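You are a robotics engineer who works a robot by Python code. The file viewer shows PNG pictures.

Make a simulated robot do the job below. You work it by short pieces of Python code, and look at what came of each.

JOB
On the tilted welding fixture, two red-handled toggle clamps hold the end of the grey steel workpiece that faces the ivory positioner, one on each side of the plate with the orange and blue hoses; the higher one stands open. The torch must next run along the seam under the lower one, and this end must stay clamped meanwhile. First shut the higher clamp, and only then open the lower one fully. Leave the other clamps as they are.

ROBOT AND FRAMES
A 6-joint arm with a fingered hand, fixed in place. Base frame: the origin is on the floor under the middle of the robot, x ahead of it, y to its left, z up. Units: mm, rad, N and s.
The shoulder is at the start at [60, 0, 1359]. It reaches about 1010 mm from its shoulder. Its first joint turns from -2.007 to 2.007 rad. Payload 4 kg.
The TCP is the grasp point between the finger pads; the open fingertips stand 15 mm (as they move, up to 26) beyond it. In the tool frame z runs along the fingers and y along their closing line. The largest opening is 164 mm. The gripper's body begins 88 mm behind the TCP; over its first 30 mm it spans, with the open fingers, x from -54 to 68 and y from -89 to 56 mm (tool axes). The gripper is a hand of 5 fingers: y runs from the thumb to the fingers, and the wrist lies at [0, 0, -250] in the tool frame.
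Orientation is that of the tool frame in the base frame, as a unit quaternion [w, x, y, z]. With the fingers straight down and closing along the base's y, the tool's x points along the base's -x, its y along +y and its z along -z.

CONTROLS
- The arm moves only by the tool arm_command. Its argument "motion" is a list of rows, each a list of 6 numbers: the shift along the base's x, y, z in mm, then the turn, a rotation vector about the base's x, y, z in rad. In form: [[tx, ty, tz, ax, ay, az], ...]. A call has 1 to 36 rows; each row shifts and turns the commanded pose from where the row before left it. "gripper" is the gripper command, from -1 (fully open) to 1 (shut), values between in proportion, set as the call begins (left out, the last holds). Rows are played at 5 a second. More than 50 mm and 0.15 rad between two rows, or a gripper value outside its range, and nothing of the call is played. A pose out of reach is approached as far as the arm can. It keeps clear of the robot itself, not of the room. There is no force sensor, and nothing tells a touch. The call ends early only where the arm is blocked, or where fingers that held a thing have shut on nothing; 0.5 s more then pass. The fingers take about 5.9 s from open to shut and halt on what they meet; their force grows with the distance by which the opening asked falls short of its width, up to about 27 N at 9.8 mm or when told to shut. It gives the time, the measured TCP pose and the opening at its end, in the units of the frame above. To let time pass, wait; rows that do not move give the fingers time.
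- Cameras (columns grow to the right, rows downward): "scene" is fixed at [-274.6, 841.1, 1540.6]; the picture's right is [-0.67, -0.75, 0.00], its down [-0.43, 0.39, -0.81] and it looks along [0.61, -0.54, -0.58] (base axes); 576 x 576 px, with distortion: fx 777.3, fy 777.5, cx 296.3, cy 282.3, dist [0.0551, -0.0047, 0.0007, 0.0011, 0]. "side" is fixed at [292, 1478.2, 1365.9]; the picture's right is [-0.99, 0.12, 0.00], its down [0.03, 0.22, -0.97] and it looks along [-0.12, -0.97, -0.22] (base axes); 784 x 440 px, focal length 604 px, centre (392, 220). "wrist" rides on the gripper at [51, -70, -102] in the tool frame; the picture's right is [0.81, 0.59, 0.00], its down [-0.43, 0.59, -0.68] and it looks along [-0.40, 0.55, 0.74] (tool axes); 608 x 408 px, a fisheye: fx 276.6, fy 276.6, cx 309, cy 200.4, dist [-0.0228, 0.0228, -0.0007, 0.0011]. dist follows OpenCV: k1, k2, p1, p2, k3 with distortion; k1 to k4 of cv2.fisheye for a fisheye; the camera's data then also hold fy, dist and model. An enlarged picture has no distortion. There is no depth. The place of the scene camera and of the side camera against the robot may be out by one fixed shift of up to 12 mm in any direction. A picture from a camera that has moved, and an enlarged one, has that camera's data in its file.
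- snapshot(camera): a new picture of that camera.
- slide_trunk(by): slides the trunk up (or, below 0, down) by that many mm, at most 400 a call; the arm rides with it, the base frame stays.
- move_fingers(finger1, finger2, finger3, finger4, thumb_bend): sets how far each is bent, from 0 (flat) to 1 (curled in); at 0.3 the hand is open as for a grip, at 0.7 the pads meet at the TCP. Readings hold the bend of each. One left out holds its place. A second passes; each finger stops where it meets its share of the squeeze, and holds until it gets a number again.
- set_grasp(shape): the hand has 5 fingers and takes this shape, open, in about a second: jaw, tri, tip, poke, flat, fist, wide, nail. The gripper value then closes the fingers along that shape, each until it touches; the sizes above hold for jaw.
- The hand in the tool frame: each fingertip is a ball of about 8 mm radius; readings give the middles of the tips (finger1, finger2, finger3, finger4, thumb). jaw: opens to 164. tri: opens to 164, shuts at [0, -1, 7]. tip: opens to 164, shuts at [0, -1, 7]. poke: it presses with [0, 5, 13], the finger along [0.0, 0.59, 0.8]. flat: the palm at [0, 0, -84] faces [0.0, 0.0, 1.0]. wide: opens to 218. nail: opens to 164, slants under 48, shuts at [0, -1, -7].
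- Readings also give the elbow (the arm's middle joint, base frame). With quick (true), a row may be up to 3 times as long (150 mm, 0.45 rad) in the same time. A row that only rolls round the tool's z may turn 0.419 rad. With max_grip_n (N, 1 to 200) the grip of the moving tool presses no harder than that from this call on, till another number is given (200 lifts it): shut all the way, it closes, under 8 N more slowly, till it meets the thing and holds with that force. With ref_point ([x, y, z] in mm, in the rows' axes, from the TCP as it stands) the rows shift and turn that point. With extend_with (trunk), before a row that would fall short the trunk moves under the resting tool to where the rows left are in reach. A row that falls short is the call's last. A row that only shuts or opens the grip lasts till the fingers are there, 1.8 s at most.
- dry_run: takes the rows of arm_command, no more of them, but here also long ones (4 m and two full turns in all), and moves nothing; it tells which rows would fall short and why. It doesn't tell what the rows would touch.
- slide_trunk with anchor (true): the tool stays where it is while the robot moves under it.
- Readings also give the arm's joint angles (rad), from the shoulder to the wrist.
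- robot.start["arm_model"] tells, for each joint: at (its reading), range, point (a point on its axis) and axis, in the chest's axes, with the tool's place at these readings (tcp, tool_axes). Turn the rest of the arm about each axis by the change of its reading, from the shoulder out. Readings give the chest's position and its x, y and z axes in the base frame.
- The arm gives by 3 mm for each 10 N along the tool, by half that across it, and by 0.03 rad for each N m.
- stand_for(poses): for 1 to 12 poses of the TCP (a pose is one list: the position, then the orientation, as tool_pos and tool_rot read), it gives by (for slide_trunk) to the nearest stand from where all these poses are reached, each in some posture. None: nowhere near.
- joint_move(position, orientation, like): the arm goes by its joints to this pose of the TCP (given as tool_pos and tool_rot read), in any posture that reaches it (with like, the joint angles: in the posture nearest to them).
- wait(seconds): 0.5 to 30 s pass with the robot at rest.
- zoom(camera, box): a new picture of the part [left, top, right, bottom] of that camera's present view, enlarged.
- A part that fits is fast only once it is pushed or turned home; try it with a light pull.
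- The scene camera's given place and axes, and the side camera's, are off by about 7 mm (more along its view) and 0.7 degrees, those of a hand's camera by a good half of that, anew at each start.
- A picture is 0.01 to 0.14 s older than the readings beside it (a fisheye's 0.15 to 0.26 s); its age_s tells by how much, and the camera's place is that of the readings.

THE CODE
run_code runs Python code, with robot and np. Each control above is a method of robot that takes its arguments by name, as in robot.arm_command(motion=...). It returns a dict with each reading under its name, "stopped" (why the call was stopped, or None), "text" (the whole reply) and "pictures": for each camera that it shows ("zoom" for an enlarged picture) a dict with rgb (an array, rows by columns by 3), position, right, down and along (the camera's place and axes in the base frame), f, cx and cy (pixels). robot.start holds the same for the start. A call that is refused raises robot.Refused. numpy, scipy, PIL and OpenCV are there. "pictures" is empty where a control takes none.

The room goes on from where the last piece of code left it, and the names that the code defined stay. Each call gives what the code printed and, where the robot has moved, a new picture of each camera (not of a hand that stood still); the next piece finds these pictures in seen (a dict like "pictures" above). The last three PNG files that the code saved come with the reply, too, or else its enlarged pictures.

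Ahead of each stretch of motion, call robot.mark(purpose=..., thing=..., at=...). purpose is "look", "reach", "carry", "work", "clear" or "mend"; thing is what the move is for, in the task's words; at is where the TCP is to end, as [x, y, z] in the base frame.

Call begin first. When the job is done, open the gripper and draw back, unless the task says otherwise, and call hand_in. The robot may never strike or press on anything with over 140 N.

Request:
begin()

```text
The code runs in /workdir/runs/start0.
t: 0.0
tool_pos: [272.9, 383.2, 1255.5]
tool_rot: [0.0, 0.0, 1.0, -0.001]
width: 163.9
shape: jaw
bend: [0.3, 0.3, 0.3, 0.3, 0.3]
fingertips: [[85.0, -27.3, 7.2], [52.5, 73.4, 7.8], [-53.0, 73.6, 6.7], [-85.0, -27.6, 6.8], [0.4, -89.8, 6.7]]
joint angles: [-1.059, 0.117, 0.0, 2.059, 0.0, 0.965, -0.511]
elbow: [97.9, 71.1, 1704.0]
trunk travel left (down, up): [-887.0, 103.0]
chest position: [-0.1, 2.9, 1358.6]
chest axes: [[1.0, 0.0, -0.0003], [0.0, 1.0, -0.002], [0.0003, 0.002, 1.0]]
at 0 s; pictures: scene, wrist, side
```

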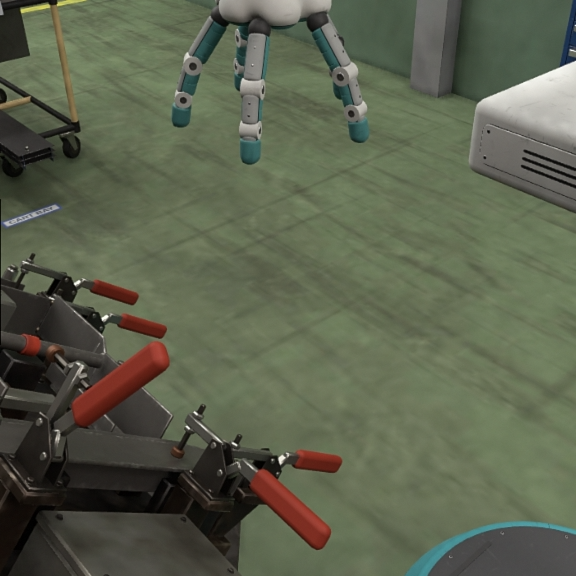

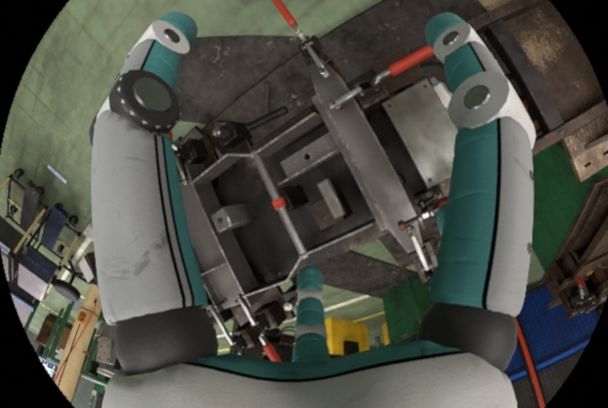

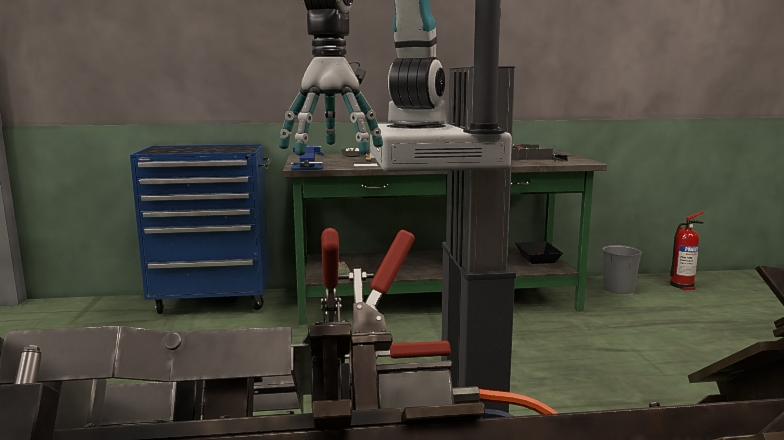

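```python
import json
s=robot.start
for k,v in s.items():
    if k not in('pictures',): print(k, v)
for k,p in s['pictures'].items():
    print(k,{a:(b if a!='rgb' else b.shape) for a,b in p.items()})
r=robot.zoom(camera='scene',box=[0,320,256,576])
r=robot.zoom(camera='side',box=[280,210,480,410])
r=robot.zoom(camera='wrist',box=[250,0,480,300])
```

```text
stopped None
text t: 0.0
tool_pos: [272.9, 383.2, 1255.5]
tool_rot: [0.0, 0.0, 1.0, -0.001]
width: 163.9
shape: jaw
bend: [0.3, 0.3, 0.3, 0.3, 0.3]
fingertips: [[85.0, -27.3, 7.2], [52.5, 73.4, 7.8], [-53.0, 73.6, 6.7], [-85.0, -27.6, 6.8], [0.4, -89.8, 6.7]]
joint angles: [-1.059, 0.117, 0.0, 2.059, 0.0, 0.965, -0.511]
elbow: [97.9, 71.1, 1704.0]
trunk travel left (down, up): [-887.0, 103.0]
chest position: [-0.1, 2.9, 1358.6]
chest axes: [[1.0, 0.0, -0.0003], [0.0, 1.0, -0.002], [0.0003, 0.002, 1.0]]
t 0.0
tool_pos [272.9, 383.2, 1255.5]
tool_rot [0.0, 0.0, 1.0, -0.001]
width 163.9
shape jaw
bend [0.3, 0.3, 0.3, 0.3, 0.3]
fingertips [[85.0, -27.3, 7.2], [52.5, 73.4, 7.8], [-53.0, 73.6, 6.7], [-85.0, -27.6, 6.8], [0.4, -89.8, 6.7]]
joint angles [-1.059, 0.117, 0.0, 2.059, 0.0, 0.965, -0.511]
elbow [97.9, 71.1, 1704.0]
trunk travel left (down, up) [-887.0, 103.0]
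chest position [-0.1, 2.9, 1358.6]
chest axes [[1.0, 0.0, -0.0003], [0.0, 1.0, -0.002], [0.0003, 0.002, 1.0]]
arm_model {'at': [-1.05941, 0.11641, 0.0, 2.05984, 0.00052, 0.96447, -0.51173], 'range': [[-1.95477, 1.95477], [-0.31416, 2.70526], [0.0, 0.0], [0.03491, 2.56563], [-2.86234, 2.86234], [-1.41372, 1.41372], [-3.00197, 3.00197]], 'point': [[59.6, -2.6, -99.7], [59.6, -2.8, 0.3], [65.6, 7.7, 105.5], [98.5, 66.0, 346.3], [161.4, 178.2, 305.0], [272.1, 375.6, 149.0], [272.1, 375.8, 79.0]], 'axis': [[0.0003, 0.002, -1.0], [-0.8721, 0.4894, 0.0007], [0.0, 0.0, 0.0], [-0.8721, 0.4894, 0.0007], [0.4025, 0.7182, -0.5676], [-0.8719, 0.4896, 0.0012], [0.0004, 0.003, -1.0]], 'slides': [False, False, False, False, False, False, False], 'tcp': [272.2, 376.4, -101.0], 'tool_axes': [[-1.0, -0.0001, -0.0004], [-0.0001, 1.0, 0.003], [0.0004, 0.003, -1.0]]}
scene {'position': array([-274.6,  841.1, 1540.6]), 'right': array([-0.6661, -0.7459,  0.    ]), 'down': array([-0.4331,  0.3868, -0.8141]), 'along': array([ 0.6072, -0.5423, -0.5807]), 'f': 777.3, 'cx': 296.3, 'cy': 282.3, 'fy': 777.5, 'dist': array([ 0.0551, -0.0047,  0.0007,  0.0011,  0.    ]), 'model': 'radial', 'age_s': 0.057, 'rgb': (576, 576, 3)}
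wrist {'position': array([ 221.8,  312.9, 1358.1]), 'right': array([-0.8098,  0.5868,  0.0018]), 'down': array([0.4331, 0.5957, 0.6764]), 'along': array([ 0.3958,  0.5484, -0.7366]), 'f': 276.6, 'cx': 309.0, 'cy': 200.4, 'fy': 276.6, 'dist': array([-0.0228,  0.0228, -0.0007,  0.0011]), 'model': 'fisheye', 'age_s': 0.173, 'rgb': (408, 608, 3)}
side {'position': array([ 292. , 1478.2, 1365.9]), 'right': array([-0.9928,  0.1198,  0.    ]), 'down': array([ 0.0268,  0.2223, -0.9746]), 'along': array([-0.1168, -0.9676, -0.2239]), 'f': 604.4, 'cx': 392.0, 'cy': 220.0, 'age_s': 0.049, 'rgb': (440, 784, 3)}
at 0 s; pictures: 002_zoom.png, 003_zoom.png, 004_zoom.png
```

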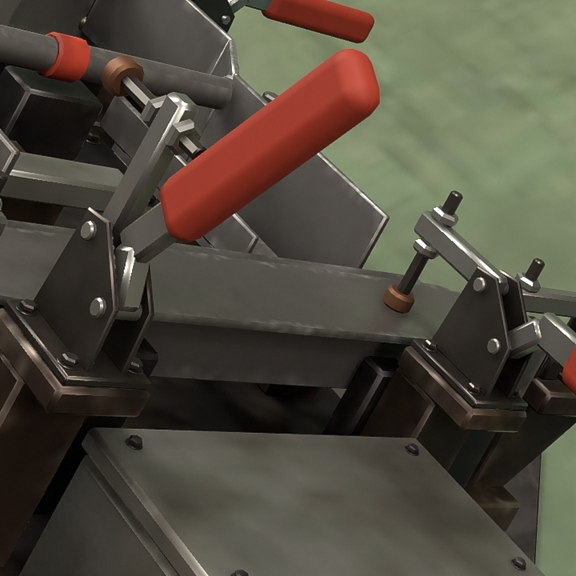

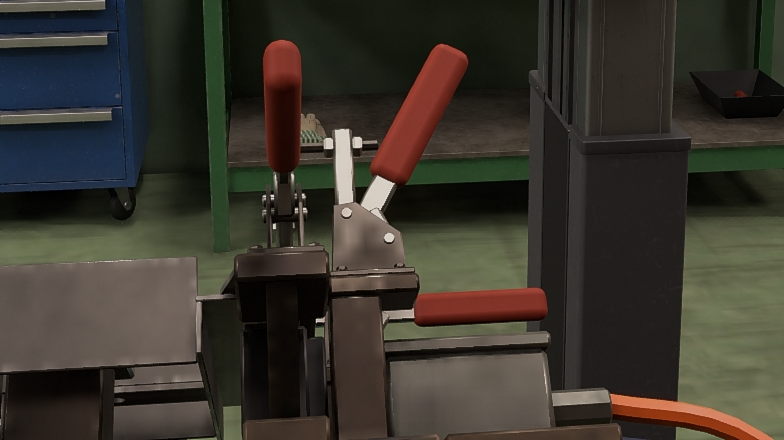

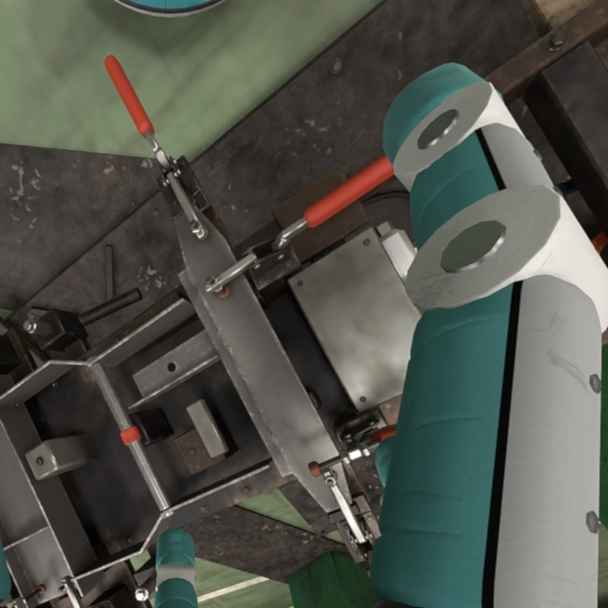

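```python
from PIL import Image
Z={}
def zoom(name,cam,box):
    r=robot.zoom(camera=cam,box=box)
    p=r['pictures']['zoom']; Z[name]=p
    print(name,{a:(b if a!='rgb' else b.shape) for a,b in p.items()})
    return p
zoom('sc_hi','scene',[0,335,180,515])
zoom('sc_lo','scene',[165,385,345,565])
zoom('si_hi','side',[250,220,500,360])
```

```text
sc_hi {'position': array([-274.6,  841.1, 1540.6]), 'right': array([-0.6661, -0.7459,  0.    ]), 'down': array([-0.4331,  0.3868, -0.8141]), 'along': array([ 0.6072, -0.5423, -0.5807]), 'f': 2502.6, 'cx': 947.2, 'cy': -168.3, 'age_s': 0.057, 'rgb': (576, 576, 3)}
sc_lo {'position': array([-274.6,  841.1, 1540.6]), 'right': array([-0.6661, -0.7459,  0.    ]), 'down': array([-0.4331,  0.3868, -0.8141]), 'along': array([ 0.6072, -0.5423, -0.5807]), 'f': 2492.3, 'cx': 420.0, 'cy': -325.9, 'age_s': 0.057, 'rgb': (576, 576, 3)}
si_hi {'position': array([ 292. , 1478.2, 1365.9]), 'right': array([-0.9928,  0.1198,  0.    ]), 'down': array([ 0.0268,  0.2223, -0.9746]), 'along': array([-0.1168, -0.9676, -0.2239]), 'f': 1895.5, 'cx': 445.3, 'cy': 0.5, 'age_s': 0.049, 'rgb': (440, 784, 3)}
at 0 s; pictures: 005_zoom.png, 006_zoom.png, 007_zoom.png
```

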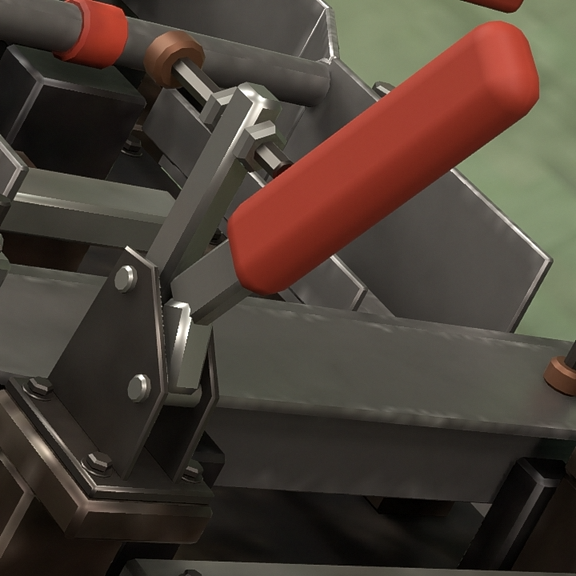

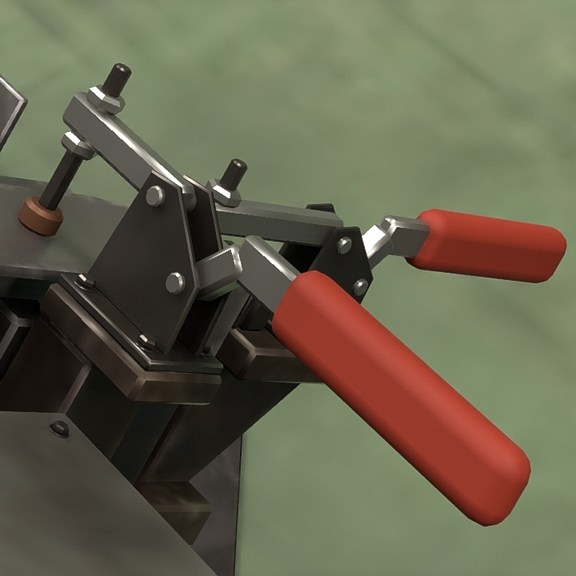

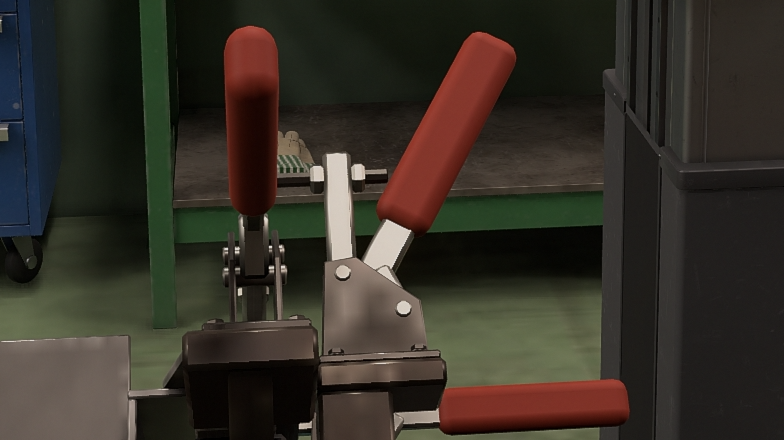

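```python
zoom('wr_lo','wrist',[320,20,450,130])
zoom('wr_hi','wrist',[380,170,470,280])
zoom('si_hi2','side',[310,280,460,364])
```

```text
wr_lo {'position': array([ 221.8,  312.9, 1358.1]), 'right': array([-0.8098,  0.5868,  0.0018]), 'down': array([0.4331, 0.5957, 0.6764]), 'along': array([ 0.3958,  0.5484, -0.7366]), 'f': 956.8, 'cx': -39.0, 'cy': 842.2, 'age_s': 0.173, 'rgb': (608, 608, 3)}
wr_hi {'position': array([ 221.8,  312.9, 1358.1]), 'right': array([-0.8098,  0.5868,  0.0018]), 'down': array([0.4331, 0.5957, 0.6764]), 'along': array([ 0.3958,  0.5484, -0.7366]), 'f': 1308.1, 'cx': -317.0, 'cy': 164.5, 'age_s': 0.173, 'rgb': (608, 608, 3)}
si_hi2 {'position': array([ 292. , 1478.2, 1365.9]), 'right': array([-0.9928,  0.1198,  0.    ]), 'down': array([ 0.0268,  0.2223, -0.9746]), 'along': array([-0.1168, -0.9676, -0.2239]), 'f': 3159.2, 'cx': 428.6, 'cy': -313.1, 'age_s': 0.049, 'rgb': (440, 784, 3)}
at 0 s; pictures: 008_zoom.png, 009_zoom.png, 010_zoom.png
```

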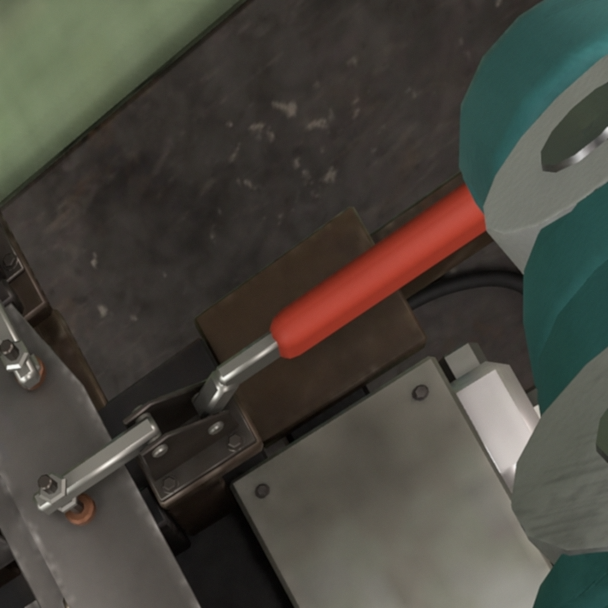

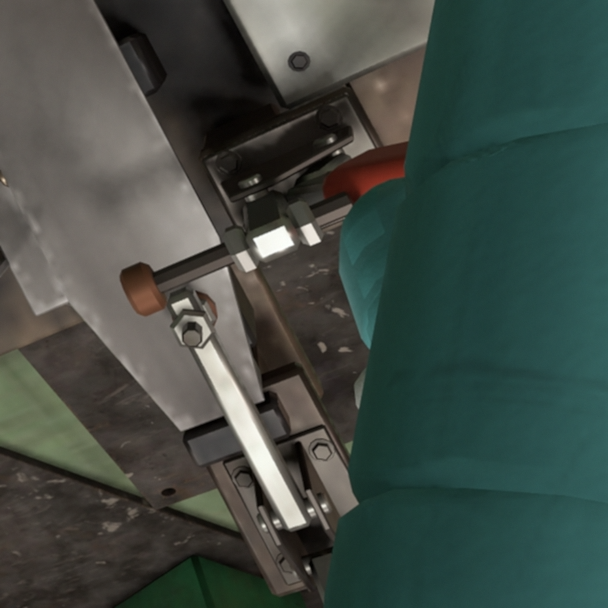

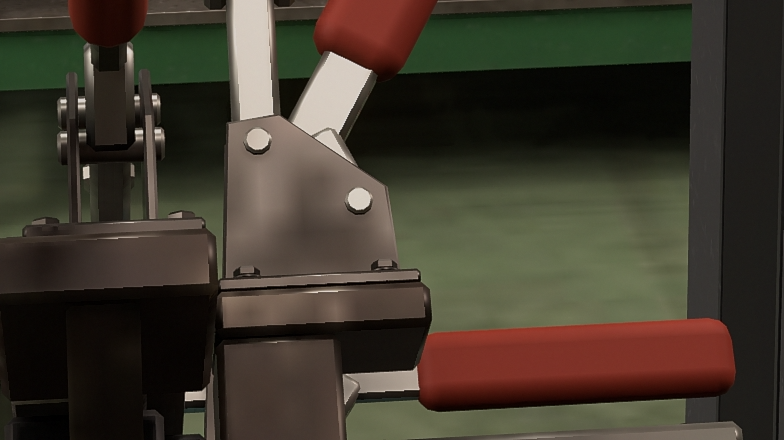

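```python
np.set_printoptions(precision=3,suppress=True)
def ray(p,u,v):
    d=p['along']+p['right']*(u-p['cx'])/p['f']+p['down']*(v-p['cy'])/p['f']
    return np.array(p['position'],float),d/np.linalg.norm(d)
def proj(p,X):
    d=np.array(X,float)-p['position']
    z=d@p['along']
    return np.stack([p['cx']+p['f']*(d@p['right'])/z,p['cy']+p['f']*(d@p['down'])/z],-1)
def tri(obs):
    A=np.zeros((3,3));b=np.zeros(3);R=[]
    for n,u,v in obs:
        o,d=ray(Z[n],u,v);M=np.eye(3)-np.outer(d,d);A+=M;b+=M@o;R.append((o,M))
    X=np.linalg.solve(A,b)
    return X,[round(float(np.linalg.norm(M@(X-o))),1) for o,M in R]
F={
'hi_armpin':[('sc_hi',124,278),('si_hi2',258,140)],
'hi_hpin':[('sc_hi',137,388),('si_hi2',358.5,200)],
'hi_tip':[('sc_hi',515,52),('si_hi',494,39)],
'hi_root':[('sc_hi',243,268),('si_hi',399,225)],
'hi_boltF':[('sc_hi',39,384),('si_hi2',247,269)],
'hi_boltB':[('sc_hi',96,460),('si_hi2',384,263)],
'hi_armtip':[('sc_hi',258,94),('si_hi',337,154),('wr_hi',272,241)],
'hi_boltB2':[('sc_hi',191,468),('wr_hi',329,115)],
'hi_pad':[('sc_hi',174,59),('wr_hi',143,289)],
'lo_armpin':[('sc_lo',154,196),('wr_lo',160,451)],
'lo_hpin':[('sc_lo',174,283),('wr_lo',216,428)],
'lo_boltF':[('sc_lo',86,280),('wr_lo',169,485)],
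'lo_boltB':[('sc_lo',147,340),('wr_lo',235,442)],
'lo_spindle':[('sc_lo',122,68),('wr_lo',46,482)],
'lo_root':[('sc_lo',290,295),('wr_lo',276,344),('si_hi2',419,373)],
'lo_tip':[('sc_lo',508,497),('si_hi2',734,358)],
'lo_pad':[('sc_lo',41,216),('wr_lo',79,510)],
}
P={}
for k,o in F.items():
    P[k],e=tri(o);print(k,P[k],e)
```

```text
hi_armpin [ 237.593  684.283 1053.489] [7.0, 7.0]
hi_hpin [ 211.73   696.19  1040.157] [6.9, 6.9]
hi_tip [ 158.119  601.382 1137.347] [7.1, 7.1]
hi_root [ 209.358  661.992 1065.523] [8.4, 8.4]
hi_boltF [ 242.336  711.948 1028.544] [7.3, 7.3]
hi_boltB [ 206.601  712.674 1029.062] [6.9, 6.9]
hi_armtip [ 239.605  636.408 1092.228] [8.6, 6.9, 3.8]
hi_boltB2 [209.34  692.478 999.993] [4.0, 4.0]
hi_pad [ 280.955  645.922 1077.17 ] [5.6, 5.6]
lo_armpin [242.285 509.604 884.746] [3.9, 3.9]
lo_hpin [215.546 521.681 871.483] [3.6, 3.6]
lo_boltF [247.46  538.36  859.167] [4.7, 4.7]
lo_boltB [210.39  538.427 860.029] [4.0, 4.0]
lo_spindle [293.403 485.777 894.443] [4.5, 4.5]
lo_root [175.836 498.065 893.67 ] [8.9, 4.9, 7.3]
lo_tip [ 64.798 503.149 898.529] [6.4, 6.4]
lo_pad [294.166 527.258 846.044] [5.5, 5.5]
at 0 s; pictures: none, as the robot has not moved
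```

```python
zoom('sc_hand0','scene',[160,0,384,224])
zoom('si_hand0','side',[250,80,410,170])
zoom('wr_hand0','wrist',[240,230,380,370])
```

```text
sc_hand0 {'position': array([-274.6,  841.1, 1540.6]), 'right': array([-0.666, -0.746,  0.   ]), 'down': array([-0.433,  0.387, -0.814]), 'along': array([ 0.607, -0.542, -0.581]), 'f': 2001.4, 'cx': 350.3, 'cy': 723.8, 'age_s': 0.057, 'rgb': (576, 576, 3)}
si_hand0 {'position': array([ 292. , 1478.2, 1365.9]), 'right': array([-0.993,  0.12 ,  0.   ]), 'down': array([ 0.027,  0.222, -0.975]), 'along': array([-0.117, -0.968, -0.224]), 'f': 2955.1, 'cx': 695.1, 'cy': 684.4, 'age_s': 0.049, 'rgb': (440, 784, 3)}
wr_hand0 {'position': array([ 221.8,  312.9, 1358.1]), 'right': array([-0.81 ,  0.587,  0.002]), 'down': array([0.433, 0.596, 0.676]), 'along': array([ 0.396,  0.548, -0.737]), 'f': 978.4, 'cx': 299.5, 'cy': -105.0, 'age_s': 0.173, 'rgb': (608, 608, 3)}
at 0 s; pictures: 011_zoom.png, 012_zoom.png, 013_zoom.png
```

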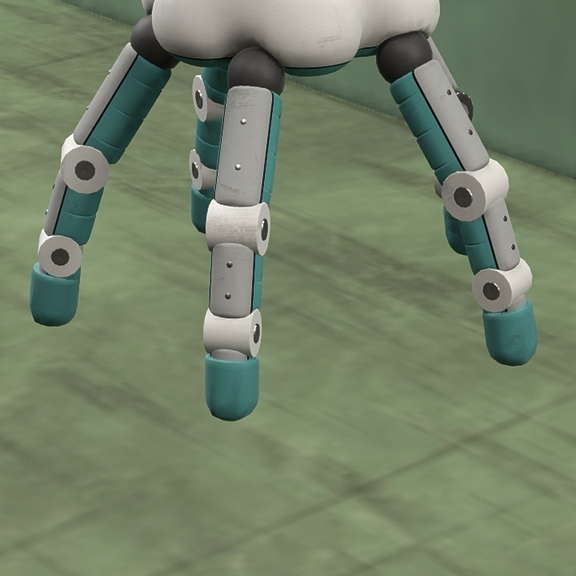

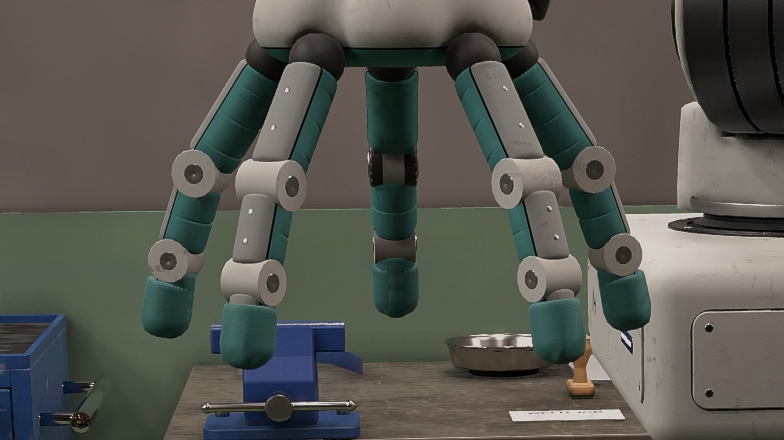

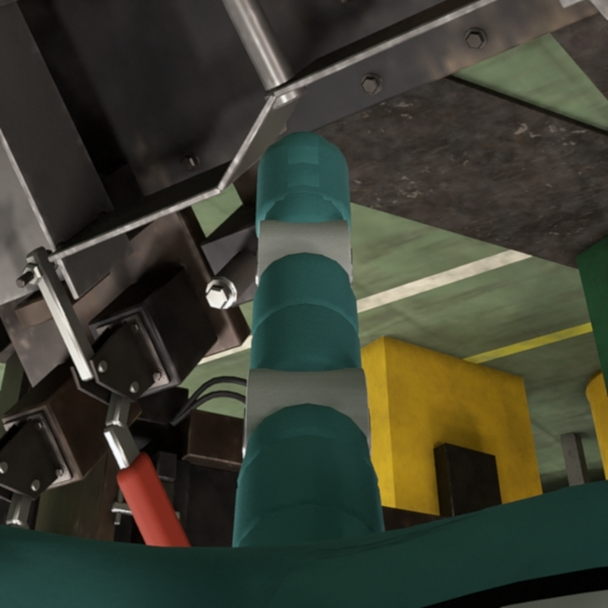

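```python
from scipy.spatial.transform import Rotation as Rot
def q2R(q): return Rot.from_quat([q[1],q[2],q[3],q[0]]).as_matrix()
def R2q(R):
    q=Rot.from_matrix(R).as_quat(); return [float(q[3]),float(q[0]),float(q[1]),float(q[2])]
def tips(r):
    return np.array(r['tool_pos'])+np.array(r['fingertips'])@q2R(r['tool_rot']).T
T0=tips(s);print(T0)
for n in ['sc_hand0','si_hand0','wr_hand0']:
    print(n,proj(Z[n],T0), 8*Z[n]['f']/((T0-Z[n]['position'])@Z[n]['along']))
zoom('sc_far','scene',[0,230,180,410])
zoom('wr_far','wrist',[150,90,330,270])
zoom('sc_plate','scene',[10,400,250,576])
```

```text
[[ 187.9    355.886 1248.355]
 [ 220.4    456.584 1247.553]
 [ 325.9    456.786 1248.653]
 [ 357.9    355.586 1248.755]
 [ 272.5    293.387 1248.98 ]]
sc_hand0 [[501.316 302.939]
 [223.87  356.833]
 [ 44.84  262.768]
 [205.336 174.602]
 [460.865 193.991]] [22.435 23.572 21.562 19.602 20.05 ]
si_hand0 [[613.359 322.458]
 [546.951 356.128]
 [238.883 357.247]
 [160.358 326.982]
 [386.78  307.226]] [21.025 23.101 23.393 21.399 20.122]
wr_hand0 [[ 863.768 -785.702]
 [ 821.869  -42.422]
 [ 299.185  171.704]
 [-229.697  -40.449]
 [-275.081 -797.01 ]] [86.019 49.021 38.994 49.595 87.217]
sc_far {'position': array([-274.6,  841.1, 1540.6]), 'right': array([-0.666, -0.746,  0.   ]), 'down': array([-0.433,  0.387, -0.814]), 'along': array([ 0.607, -0.542, -0.581]), 'f': 2493.4, 'cx': 943.7, 'cy': 167.4, 'age_s': 0.057, 'rgb': (576, 576, 3)}
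wr_far {'position': array([ 221.8,  312.9, 1358.1]), 'right': array([-0.81 ,  0.587,  0.002]), 'down': array([0.433, 0.596, 0.676]), 'along': array([ 0.396,  0.548, -0.737]), 'f': 781.4, 'cx': 544.8, 'cy': 378.5, 'age_s': 0.173, 'rgb': (608, 608, 3)}
sc_plate {'position': array([-274.6,  841.1, 1540.6]), 'right': array([-0.666, -0.746,  0.   ]), 'down': array([-0.433,  0.387, -0.814]), 'along': array([ 0.607, -0.542, -0.581]), 'f': 1879.9, 'cx': 687.2, 'cy': -135.7, 'age_s': 0.057, 'rgb': (576, 576, 3)}
at 0 s; pictures: 014_zoom.png, 015_zoom.png, 016_zoom.png
```

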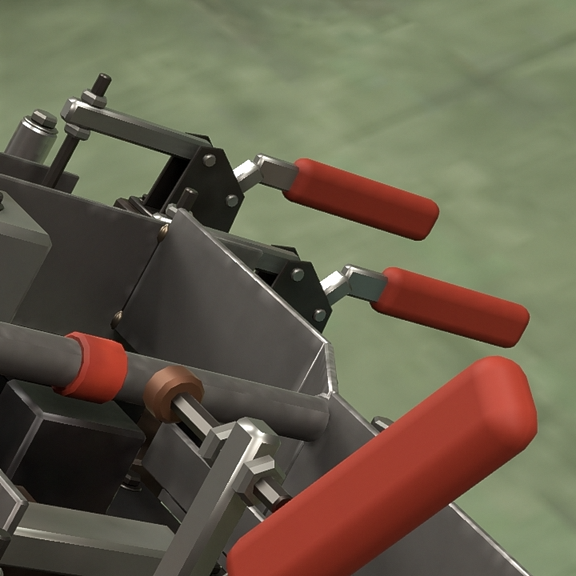

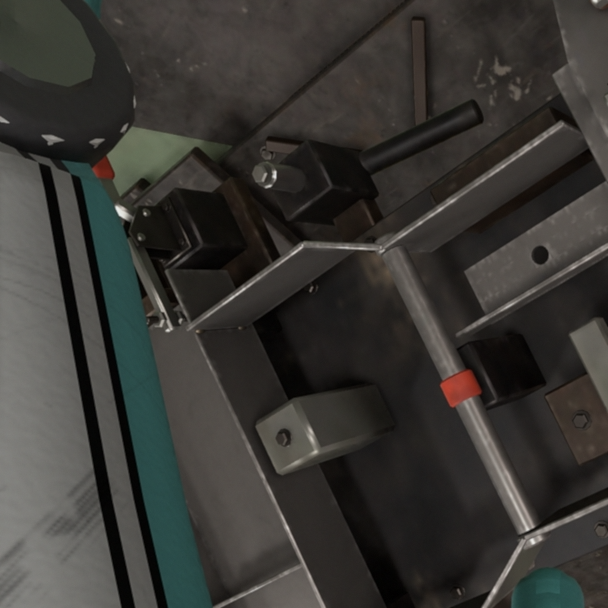

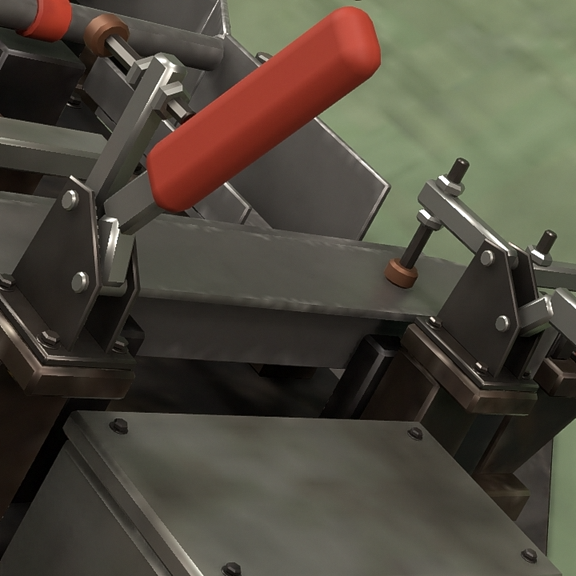

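```python
from scipy.optimize import least_squares
CAM={}  # name -> (kind, toolR)
R0=q2R(s['tool_rot'])
def kind(n): return {'sc':0,'si':1,'wr':2}[n[:2]]
def corr(p,c):
    # c: 3 shift in camera axes (mm), 3 rot in camera axes
    Rc=np.stack([p['right'],p['down'],p['along']],1)
    R2=Rc@Rot.from_rotvec(c[3:]).as_matrix()
    q=dict(p);q['position']=p['position']+Rc@c[:3];q['right'],q['down'],q['along']=R2.T
    return q
known=[('sc_hand0',T0[0],511,343),('sc_hand0',T0[1],232,397),('sc_hand0',T0[2],54,304),('sc_hand0',T0[4],470,235),
('si_hand0',T0[0],626,310),('si_hand0',T0[1],557,342),('si_hand0',T0[2],248,346.5),('si_hand0',T0[3],167,316.5),('si_hand0',T0[4],396,298),
('wr_hand0',T0[2],303,172)]
F.update({
'plate_b1':[('sc_plate',119,425),('wr_hi',299,61)],
'plate_b2':[('sc_plate',416,432),('wr_lo',262,490)],
'plate_b3':[('sc_plate',529,554),('wr_lo',420,392)],
'redring':[('sc_far',96,368),('wr_far',461,387)],
'corner1':[('sc_far',181,209),('wr_far',188,328)],
'corner2':[('sc_hi',552,260),('wr_far',561,122)],
})
F['hi_root']=[('sc_hi',243,268),('si_hi',399,225)]
soft={'hi_root':4,'lo_root':4,'hi_tip':3,'lo_tip':3,'hi_pad':2,'lo_pad':2,'redring':2,'hi_armtip':2}
def bundle(F,known,verbose=True):
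    keys=list(F)
    x0=np.concatenate([np.zeros(18)]+[tri(F[k])[0] for k in keys])
    def res(x,detail=False):
        C=x[:18].reshape(3,6).copy();C[:,3:]*=1e-3
        cc={n:corr(Z[n],C[kind(n)]) for n in Z}
        out=[];det={}
        for i,k in enumerate(keys):
            X=x[18+3*i:21+3*i];det[k]=[]
            for n,u,v in F[k]:
                p=cc[n];e=(proj(p,X)-[u,v])*((X-p['position'])@p['along'])/p['f']
                out+=list(e/(0.6*soft.get(k,1)));det[k].append(e.round(1).tolist())
        det['known']=[]
        for n,X,u,v in known:
            p=cc[n];e=(proj(p,X)-[u,v])*((X-p['position'])@p['along'])/p['f']
            out+=list(e/0.9);det['known'].append(e.round(1).tolist())
        sg=np.array([[7,7,9,8,8,8],[7,7,9,8,8,8],[2.2,2.2,3,4.5,4.5,4.5]]).ravel()
        out+=list(x[:18]/sg)
        return det if detail else np.array(out)
    so=least_squares(res,x0,loss='soft_l1')
    C=so.x[:18].reshape(3,6).copy()
    if verbose: print(C)
    C[:,3:]*=1e-3
    det=res(so.x,True);P={k:so.x[18+3*i:21+3*i] for i,k in enumerate(keys)}
    cov=np.linalg.inv(so.jac.T@so.jac);sd=np.sqrt(np.diag(cov))
    if verbose:
        for i,k in enumerate(keys): print(k,P[k].round(1),sd[18+3*i:21+3*i].round(1),det[k])
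        print(det['known'])
    return C,P
C,P=bundle(F,known)
```

```text
[[ 2.042 -2.072  1.947 17.296 -7.622  2.156]
 [-1.057  4.815  7.056  0.865 -3.422  4.442]
 [-0.375  0.892  3.169  0.895  0.189  3.865]]
hi_armpin [ 246.1  681.4 1055.7] [1.4 1.7 1.6] [[0.0, 0.2], [-0.1, -0.2]]
hi_hpin [ 220.5  693.2 1041.9] [1.4 1.8 1.7] [[0.0, 0.0], [-0.0, -0.0]]
hi_tip [ 166.4  597.4 1138.3] [1.8 2.4 2. ] [[-0.0, -0.1], [0.0, 0.1]]
hi_root [ 218.   658.8 1067.2] [2.6 3.  2.9] [[-0.2, -1.3], [0.8, 1.0]]
hi_boltF [ 251.   709.3 1030.9] [1.5 1.9 1.7] [[-0.0, -0.1], [0.1, 0.1]]
hi_boltB [ 215.4  709.8 1030.8] [1.5 1.9 1.8] [[-0.0, -0.1], [0.1, 0.1]]
hi_armtip [ 245.1  633.9 1095.1] [1.2 1.7 1.4] [[0.3, -0.0], [-0.2, 0.2], [0.2, 0.3]]
hi_boltB2 [ 214.6  686.5 1010.4] [1.4 1.8 1.8] [[0.1, 0.1], [-0.0, 0.1]]
hi_pad [ 284.9  640.7 1086.8] [1.5 1.7 1.7] [[-0.1, -0.1], [0.1, -0.2]]
lo_armpin [245.6 506.3 903.8] [1.6 1.5 2.3] [[0.2, 0.1], [-0.1, 0.2]]
lo_hpin [219.7 518.1 890.3] [1.6 1.6 2.4] [[0.2, 0.1], [-0.1, 0.2]]
lo_boltF [250.9 534.5 878.3] [1.7 1.7 2.5] [[-0.3, -0.1], [0.1, -0.3]]
lo_boltB [214.9 534.5 878.7] [1.6 1.7 2.5] [[-0.1, -0.0], [0.0, -0.1]]
lo_spindle [294.9 483.1 914.6] [1.6 1.5 2.4] [[0.4, 0.1], [-0.1, 0.4]]
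lo_root [182.7 496.9 899.2] [2.  2.3 2.8] [[0.2, 0.3], [-0.1, 0.2], [-0.1, -0.2]]
lo_tip [ 75.7 497.8 898.9] [2.2 2.9 3.3] [[0.1, 0.6], [-0.5, -0.4]]
lo_pad [296.1 523.7 866.6] [2.  1.9 3.1] [[-0.4, -0.1], [0.1, -0.4]]
plate_b1 [214.  694.6 971.7] [1.5 1.9 2. ] [[-0.1, -0.0], [0.0, -0.1]]
plate_b2 [214.  571.7 865.4] [1.7 1.8 2.6] [[0.0, 0.0], [-0.0, 0.0]]
plate_b3 [131.5 572.1 865.2] [1.7 1.8 2.5] [[0.1, 0.0], [-0.0, 0.1]]
redring [498.5 592.6 941.8] [2.9 2.2 3.4] [[-0.8, -0.8], [0.3, -1.4]]
corner1 [699.1 470.5 850.9] [5.2 2.3 5.1] [[0.0, 0.0], [-0.0, 0.0]]
corner2 [341.6 498.3 874.7] [1.9 1.6 2.8] [[-0.3, -0.1], [0.1, -0.3]]
[[-0.4, 0.0], [0.1, 0.3], [0.1, 0.2], [-0.1, -0.3], [-0.7, 0.2], [0.2, 0.4], [-0.1, -0.3], [0.6, 0.2], [0.0, -0.5], [-0.2, 0.1]]
at 0 s; pictures: none, as the robot has not moved
```

```python
import cv2
from scipy.spatial import ConvexHull
d=np.mean([P['hi_'+k]-P['lo_'+k] for k in ['armpin','hpin','boltF','boltB']],0);print(d,np.linalg.norm(d))
th=np.arctan2(d[2],d[1]);print(np.degrees(th))
EX=np.array([1.,0,0]);S=np.array([0,np.cos(th),np.sin(th)]);N=np.cross(EX,S)
for k in P: print(k,np.array([P[k]@EX,P[k]@S,P[k]@N]).round(1))
off=P['hi_hpin']@S-np.mean([(P['hi_boltB']+P['hi_boltB2'])@S/2,P['hi_armtip']@S]);print(off)
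PIV={'hi':P['hi_hpin']-off*S,'lo':P['lo_hpin']-off*S}
def ab(ang):
    a=-np.cos(ang)*EX+np.sin(ang)*N;b=np.sin(ang)*EX+np.cos(ang)*N;return a,b
def redmask(rgb):
    r,g,b=[rgb[...,i].astype(float) for i in range(3)]
    return ((r>1.9*g)&(r>1.9*b)&(r>45)).astype(np.uint8)
def outline(n,seed):
    m=cv2.morphologyEx(redmask(Z[n]['rgb']),cv2.MORPH_CLOSE,np.ones((3,3),np.uint8))
    k,l=cv2.connectedComponents(m);mm=(l==l[int(seed[1]),int(seed[0])]).astype(np.uint8)
    c=max(cv2.findContours(mm,cv2.RETR_EXTERNAL,cv2.CHAIN_APPROX_NONE)[0],key=len)[:,0,:].astype(float)
    return c
dirs=np.stack([np.cos(np.linspace(0,2*np.pi,180,endpoint=False)),np.sin(np.linspace(0,2*np.pi,180,endpoint=False))],1)
ii=np.arange(400)+.5;ph=np.arccos(1-2*ii/400);tt=np.pi*(1+5**.5)*ii
SPH=np.stack([np.cos(tt)*np.sin(ph),np.sin(tt)*np.sin(ph),np.cos(ph)],1)
def hpts(piv,ang,g):
    a0,a1,bc,h,w,r,sc=g;a,b=ab(ang)
    cs=np.array([piv+a*x+b*(bc+y)+S*(z+sc) for x in(a0+r,a1-r) for y in(-h/2+r,h/2-r) for z in(-w/2+r,w/2-r)])
    return (cs[:,None]+r*SPH[None]).reshape(-1,3)
def cam(n): return corr(Z[n],C[kind(n)])
def sdist(n,c,piv,ang,g):
    uv=proj(cam(n),hpts(piv,ang,g));H=ConvexHull(uv).equations
    return (c@H[:,:2].T+H[:,2]).max(1)+0.5
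O=[('sc_hi','hi',outline('sc_hi',(380,160))[::4]),('si_hi','hi',outline('si_hi',(450,130))[::4]),('sc_lo','lo',outline('sc_lo',(400,400))[::4]),('si_hi2','lo',outline('si_hi2',(580,365))[::4])]
def res(x):
    return np.concatenate([sdist(n,c,PIV[w],x[0] if w=='hi' else x[1],x[2:]) for n,w,c in O])
so=least_squares(res,[1.05,0,37,144,20,24,18,6,0],loss='soft_l1',diff_step=1e-3,x_scale=[.01,.01,1,1,1,1,1,1,1])
print(np.degrees(so.x[:2]),so.x[2:],np.abs(so.fun).mean());G=so.x[2:];ANG0=so.x[:2].copy()
```

```text
[  0.457 175.114 152.019] 231.89455216777955
40.96175265512511
hi_armpin [ 246.1 1206.6  350.5]
hi_hpin [ 220.5 1206.6  332.4]
hi_tip [ 166.4 1197.3  467.9]
hi_root [ 218.  1197.1  374. ]
hi_boltF [ 251.  1211.4  313.5]
hi_boltB [ 215.4 1211.7  313.1]
hi_armtip [ 245.1 1196.6  411.4]
hi_boltB2 [ 214.6 1180.8  312.9]
hi_pad [ 284.9 1196.3  400.7]
lo_armpin [245.6 974.8 350.6]
lo_hpin [219.7 974.9 332.7]
lo_boltF [250.9 979.4 312.9]
lo_boltB [214.9 979.7 313.2]
lo_spindle [294.9 964.4 374. ]
lo_root [182.7 964.8 353.3]
lo_tip [ 75.7 965.2 352.5]
lo_pad [296.1 963.6 311.1]
plate_b1 [ 214.  1161.6  278.4]
plate_b2 [214.  999.  278.8]
plate_b3 [131.5 999.2 278.3]
redring [ 498.5 1064.9  322.7]
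corner1 [699.1 913.1 334.1]
corner2 [341.6 949.7 333.9]
10.110464597978535
[59.637  0.123] [ 37.384 144.715  20.426  25.306  16.272   6.444  -0.133] 1.8710255065424624
at 0 s; pictures: none, as the robot has not moved
```

```python
D=np.radians
def Rt(phi):
    a,b=ab(phi);return np.stack([a,S,-b],1)
print(np.linalg.det(Rt(0.3)))
def hp(w,ang,A,B,Sx=0):
    a,b=ab(ang);return PIV[w]+A*a+B*b+Sx*S
cmd=[np.array(s['tool_pos'],float),q2R(s['tool_rot'])]
def rows_for(poses,start=None):
    p,R=start or cmd;out=[]
    for p2,R2 in poses:
        out.append([float(v) for v in np.concatenate([p2-p,Rot.from_matrix(R2@R.T).as_rotvec()])]);p,R=p2,R2
    return out
def push_pose(ang,phi,A=125,B=41):
    R=Rt(phi);return hp('hi',ang,A,B)-7*R[:,2],R
poses=[push_pose(D(60),D(32),B=75)]+[push_pose(D(a),D(a*32/60)) for a in (60,45,30,15,0,-3)]+[push_pose(0,0,B=100)]
poses+=[(hp('lo',0,140,80),Rt(D(-15)))]+[(hp('lo',D(a),110,-5),Rt(D(a-15))) for a in (0,15,30,45,60,65)]+[(hp('lo',D(60),190,40),Rt(D(45)))]
r=robot.dry_run(motion=rows_for(poses));print(r['text'])
for p,R in poses: print(p.round(0),(p-250*R[:,2]).round(0))
zoom('wr_right','wrist',[440,0,608,330])
zoom('si_right','side',[440,230,784,440])
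```

```text
0.9999999999999997
would fall short: row 7, 8, 9, 10, 11 (row 7: joint 4 at its end (1 is at the shoulder); short by 7.0 mm and 0.035 rad; another posture of the arm reaches the last pose; with extend_with the robot looks for a place from which the rows are in reach)
fingertips at the last pose, as now bent (base frame): [[94.0, 329.0, 1048.0], [117.0, 420.0, 1097.0], [192.0, 469.0, 1040.0], [214.0, 408.0, 957.0], [154.0, 322.0, 962.0]]
[ 227.  586. 1150.] [ 359.  447. 1310.]
[ 197.  597. 1137.] [ 330.  458. 1297.]
[ 164.  604. 1129.] [ 266.  455. 1301.]
[ 135.  617. 1114.] [ 204.  459. 1296.]
[ 111.  634. 1095.] [ 146.  472. 1282.]
[  95.  654. 1072.] [  95.  490. 1260.]
[  93.  658. 1067.] [  86.  495. 1255.]
[  95.  615. 1116.] [  95.  452. 1305.]
[ 80. 458. 944.] [  15.  300. 1126.]
[110. 514. 880.] [  45.  355. 1062.]
[112. 495. 902.] [ 112.  331. 1090.]
[122. 477. 922.] [ 187.  319. 1104.]
[138. 462. 940.] [ 263.  320. 1103.]
[160. 450. 954.] [ 337.  334. 1087.]
[169. 446. 957.] [ 360.  341. 1079.]
[ 159.  389. 1023.] [ 336.  274. 1157.]
wr_right {'position': array([ 221.8,  312.9, 1358.1]), 'right': array([-0.81 ,  0.587,  0.002]), 'down': array([0.433, 0.596, 0.676]), 'along': array([ 0.396,  0.548, -0.737]), 'f': 141.8, 'cx': 303.8, 'cy': 303.8, 'age_s': 0.173, 'rgb': (608, 608, 3)}
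si_right {'position': array([ 292. , 1478.2, 1365.9]), 'right': array([-0.993,  0.12 ,  0.   ]), 'down': array([ 0.027,  0.222, -0.975]), 'along': array([-0.117, -0.968, -0.224]), 'f': 1266.5, 'cx': -37.3, 'cy': -21.0, 'age_s': 0.049, 'rgb': (440, 784, 3)}
at 0 s; pictures: scene, wrist, side, 018_zoom.png, 019_zoom.png
```

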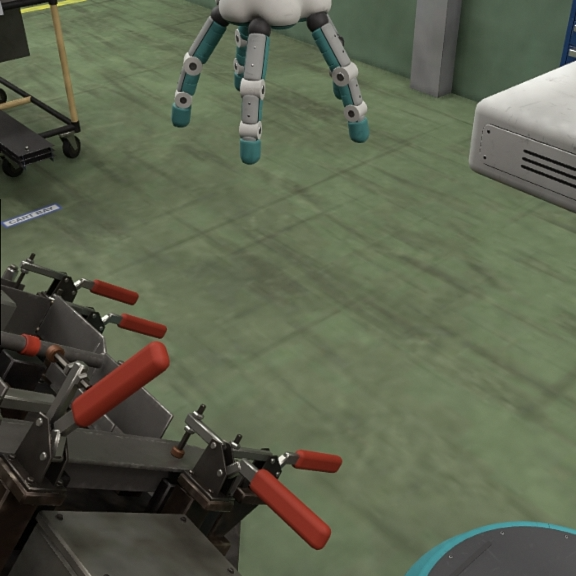

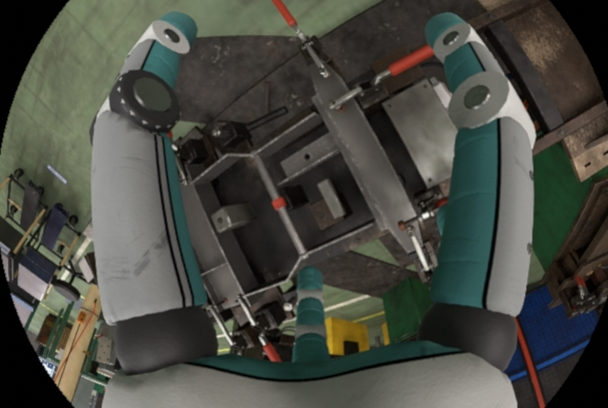

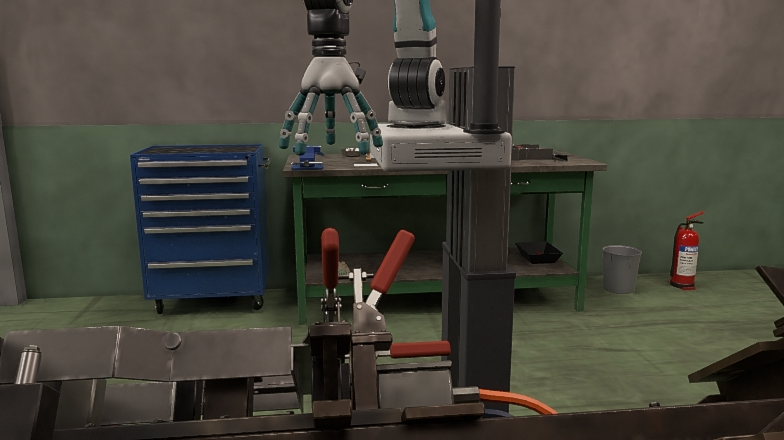

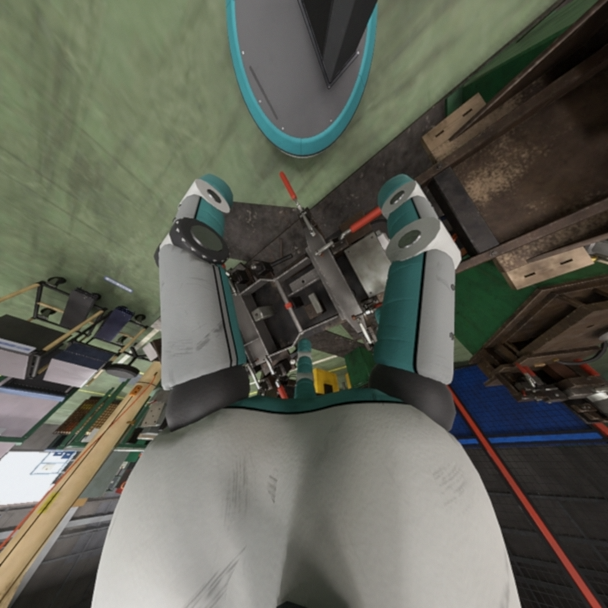

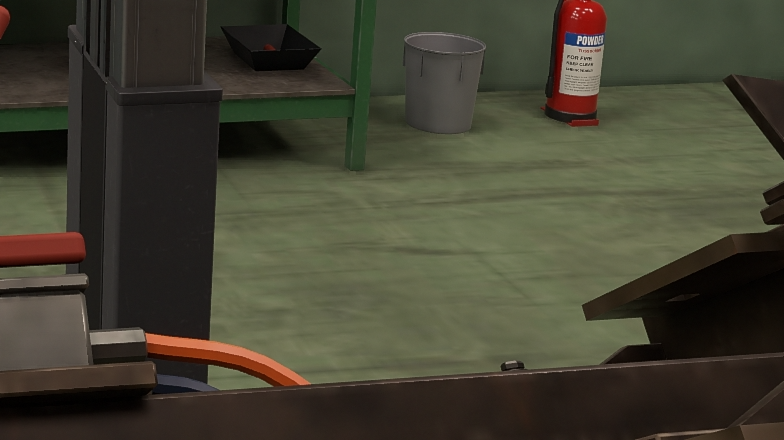

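```python
AM=s['arm_model'];AT=np.array(AM['at']);RG=np.array(AM['range'])
CH=np.array(s['chest position']);CA=np.array(s['chest axes']).T
def fk(q,dz=0):
    R=np.eye(3);t=np.zeros(3)
    for i in range(7):
        ax=np.array(AM['axis'][i]);
        if not ax.any(): continue
        pt=np.array(AM['point'][i]);Ri=Rot.from_rotvec(ax/np.linalg.norm(ax)*(q[i]-AT[i])).as_matrix()
        t=t+R@(pt-Ri@pt);R=R@Ri
    return CH+[0,0,dz]+CA@(R@np.array(AM['tcp'])+t),CA@R@np.array(AM['tool_axes']).T
print(fk(AT))
IDX=[0,1,3,4,5,6]
def ik(p,R,q0,dz=0):
    def f(x):
        q=np.zeros(7);q[IDX]=x;p2,R2=fk(q,dz)
        return np.concatenate([(p2-p)/300,Rot.from_matrix(R2@R.T).as_rotvec()])
    so=least_squares(f,np.array(q0)[IDX]);q=np.zeros(7);q[IDX]=so.x;return q
from scipy.spatial.transform import Slerp
def interp(A,B,t):
    rv=Rot.from_matrix(B[1]@A[1].T).as_rotvec()
    return A[0]+(B[0]-A[0])*t,Rot.from_rotvec(rv*t).as_matrix()@A[1]
def trace(poses,q0,dz=0,start=None):
    q=np.array(q0);prev=start or cmd
    for P2 in poses:
        for t in np.linspace(0,1,7)[1:]: q=ik(*interp(prev,P2,t),q,dz)
        prev=P2;print(P2[0].round(0),q[IDX].round(2),'LIMIT' if ((q<RG[:,0]-1e-6)|(q>RG[:,1]+1e-6)).any() else '')
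    return q
print('orig');trace(poses,AT)
p2=[push_pose(D(60),D(40),B=75)]+[push_pose(D(a),D(15+a*25/60)) for a in (60,45,30,15,0,-3)]+[push_pose(0,D(15),B=100)]
p2+=[(hp('lo',0,110,80),Rt(D(12)))]+[(hp('lo',D(a),110,-5),Rt(D(12+a*33/60))) for a in (0,15,30,45,60,65)]+[(hp('lo',D(60),190,40),Rt(D(45)))]
print('lean');trace(p2,AT)
print('flip');qf=ik(*poses[0],[-1,0.7,0,1.7,1.2,-0.9,-1.5]);trace(poses,qf,start=poses[0])
for dz in (-400,-520):
    print(dz);trace(poses,ik(*cmd,AT,dz),dz)
```

```text
(array([ 272.07 ,  379.098, 1256.766]), array([[-1.   , -0.   ,  0.   ],
       [-0.   ,  1.   ,  0.001],
       [-0.   ,  0.001, -1.   ]]))
orig
[ 227.  586. 1150.] [-0.98  0.7   1.77  1.23  0.92 -1.73] 
[ 197.  597. 1137.] [-1.04  0.72  1.79  1.29  0.88 -1.76] 
[ 164.  604. 1129.] [-1.15  0.65  1.91  1.47  0.67 -1.84] 
[ 135.  617. 1114.] [-1.27  0.63  1.97  1.72  0.47 -1.99] 
[ 111.  634. 1095.] [-1.39  0.66  1.97  2.15  0.31 -2.31] 
[  95.  654. 1072.] [-1.5   0.73  1.92  2.92  0.22 -2.98] LIMIT
[  93.  658. 1067.] [-1.52  0.75  1.9   3.11  0.22 -3.15] LIMIT
[  95.  615. 1116.] [-1.49  0.56  2.07  2.88  0.21 -2.95] LIMIT
[ 80. 458. 944.] [-1.72  0.95  2.3   3.62  0.85 -3.36] LIMIT
[110. 514. 880.] [-1.61  1.15  2.05  3.55  0.8  -3.4 ] LIMIT
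[112. 495. 902.] [-1.41  1.06  2.16  3.    0.79 -3.16] LIMIT
[122. 477. 922.] [-1.19  1.02  2.16  2.4   0.78 -2.89] 
[138. 462. 940.] [-1.    1.04  2.06  1.82  0.85 -2.57] 
[160. 450. 954.] [-0.88  1.11  1.88  1.36  1.03 -2.28] 
[169. 446. 957.] [-0.85  1.15  1.8   1.25  1.12 -2.21] 
[ 159.  389. 1023.] [-0.78  0.88  2.13  1.28  1.04 -2.31] 
lean
[ 227.  587. 1149.] [-0.95  0.79  1.66  1.17  1.08 -1.7 ] 
[ 198.  598. 1137.] [-1.01  0.8   1.68  1.23  1.04 -1.72] 
[ 165.  605. 1128.] [-1.09  0.73  1.8   1.34  0.87 -1.78] 
[ 136.  617. 1114.] [-1.18  0.71  1.87  1.49  0.71 -1.85] 
[ 113.  634. 1095.] [-1.28  0.72  1.88  1.67  0.55 -1.95] 
[  97.  654. 1071.] [-1.37  0.77  1.86  1.91  0.42 -2.1 ] 
[  95.  659. 1066.] [-1.38  0.78  1.85  1.96  0.39 -2.14] 
[  97.  616. 1116.] [-1.35  0.6   2.01  1.86  0.42 -2.07] 
[110. 458. 944.] [-1.24  0.94  2.28  2.55  0.81 -2.97] 
[110. 514. 880.] [-1.29  1.14  2.02  2.56  0.76 -2.92] 
[112. 495. 902.] [-1.18  1.1   2.05  2.25  0.79 -2.77] 
[122. 477. 922.] [-1.07  1.08  2.03  1.93  0.84 -2.61] 
[138. 462. 940.] [-0.97  1.08  1.98  1.62  0.91 -2.43] 
[160. 450. 954.] [-0.88  1.11  1.88  1.36  1.03 -2.28] 
[169. 446. 957.] [-0.85  1.13  1.83  1.29  1.08 -2.23] 
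[ 159.  389. 1023.] [-0.78  0.88  2.13  1.28  1.04 -2.31] 
flip
[ 227.  586. 1150.] [-0.98  0.7   1.77  1.23  0.92 -1.73] 
[ 197.  597. 1137.] [-1.04  0.72  1.79  1.29  0.88 -1.76] 
[ 164.  604. 1129.] [-1.15  0.65  1.91  1.47  0.67 -1.84] 
[ 135.  617. 1114.] [-1.27  0.63  1.97  1.72  0.47 -1.99] 
[ 111.  634. 1095.] [-1.39  0.66  1.97  2.15  0.31 -2.31] 
[  95.  654. 1072.] [-1.5   0.73  1.92  2.92  0.22 -2.98] LIMIT
[  93.  658. 1067.] [-1.52  0.75  1.9   3.11  0.22 -3.15] LIMIT
[  95.  615. 1116.] [-1.49  0.56  2.07  2.88  0.21 -2.95] LIMIT
[ 80. 458. 944.] [-1.72  0.95  2.3   3.62  0.85 -3.36] LIMIT
[110. 514. 880.] [-1.61  1.15  2.05  3.55  0.8  -3.4 ] LIMIT
[112. 495. 902.] [-1.41  1.06  2.16  3.    0.79 -3.16] LIMIT
[122. 477. 922.] [-1.19  1.02  2.16  2.4   0.78 -2.89] 
[138. 462. 940.] [-1.    1.04  2.06  1.82  0.85 -2.57] 
[160. 450. 954.] [-0.88  1.11  1.88  1.36  1.03 -2.28] 
[169. 446. 957.] [-0.85  1.15  1.8   1.25  1.12 -2.21] 
[ 159.  389. 1023.] [-0.78  0.88  2.13  1.28  1.04 -2.31] 
-400
[ 227.  586. 1150.] [-0.98  0.27  1.34  0.87  1.38 -0.91] 
[ 197.  597. 1137.] [-1.04  0.25  1.4   0.87  1.31 -0.91] 
[ 164.  604. 1129.] [-1.15  0.16  1.51  0.76  1.11 -0.81] 
[ 135.  617. 1114.] [-1.27  0.1   1.59  0.6   0.92 -0.65] 
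[ 111.  634. 1095.] [-1.39  0.1   1.63  0.38  0.76 -0.42] 
[  95.  654. 1072.] [-1.5   0.14  1.63  0.08  0.66 -0.12] 
[  93.  658. 1067.] [-1.52  0.15  1.63  0.01  0.64 -0.05] 
[  95.  615. 1116.] [-1.49  0.02  1.66  0.08  0.75 -0.12] 
[ 80. 458. 944.] [-1.72 -0.28  2.41 -0.85  0.48  0.91] 
[110. 514. 880.] [-1.61 -0.01  2.34 -1.23  0.31  1.25] 
[112. 495. 902.] [-1.41 -0.12  2.37  0.52  0.21 -0.63] 
[122. 477. 922.] [-1.19 -0.12  2.33  1.02  0.59 -1.26] 
[138. 462. 940.] [-1.   -0.02  2.23  1.07  0.98 -1.42] 
[160. 450. 954.] [-0.88  0.15  2.08  1.05  1.32 -1.51] 
[169. 446. 957.] [-0.85  0.21  2.02  1.04  1.42 -1.53] LIMIT
[ 159.  389. 1023.] [-0.78 -0.07  2.13  0.98  1.47 -1.41] LIMIT
-520
[ 227.  586. 1150.] [-0.98  0.37  0.91  0.85  1.6  -0.66] LIMIT
[ 197.  597. 1137.] [-1.04  0.32  1.    0.83  1.52 -0.66] LIMIT
[ 164.  604. 1129.] [-1.15  0.21  1.14  0.69  1.35 -0.58] 
[ 135.  617. 1114.] [-1.27  0.15  1.23  0.51  1.19 -0.46] 
[ 111.  634. 1095.] [-1.39  0.13  1.29  0.3   1.05 -0.29] 
[  95.  654. 1072.] [-1.5   0.16  1.32  0.06  0.96 -0.09] 
[  93.  658. 1067.] [-1.52  0.16  1.32  0.01  0.94 -0.05] 
[  95.  615. 1116.] [-1.49  0.07  1.3   0.06  1.05 -0.09] 
[ 80. 458. 944.] [-1.72 -0.4   2.19 -0.54  0.74  0.54] LIMIT
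[110. 514. 880.] [-1.61 -0.19  2.19 -0.61  0.52  0.57] 
[112. 495. 902.] [-1.41 -0.28  2.19  0.21  0.53 -0.3 ] 
[122. 477. 922.] [-1.19 -0.26  2.14  0.72  0.81 -0.86] 
[138. 462. 940.] [-1.   -0.16  2.05  0.92  1.15 -1.12] 
[160. 450. 954.] [-0.88  0.01  1.92  1.    1.47 -1.25] LIMIT
[169. 446. 957.] [-0.85  0.07  1.87  1.02  1.57 -1.27] LIMIT
[ 159.  389. 1023.] [-0.78 -0.15  1.91  0.98  1.65 -1.16] LIMIT
at 0 s; pictures: none, as the robot has not moved
```

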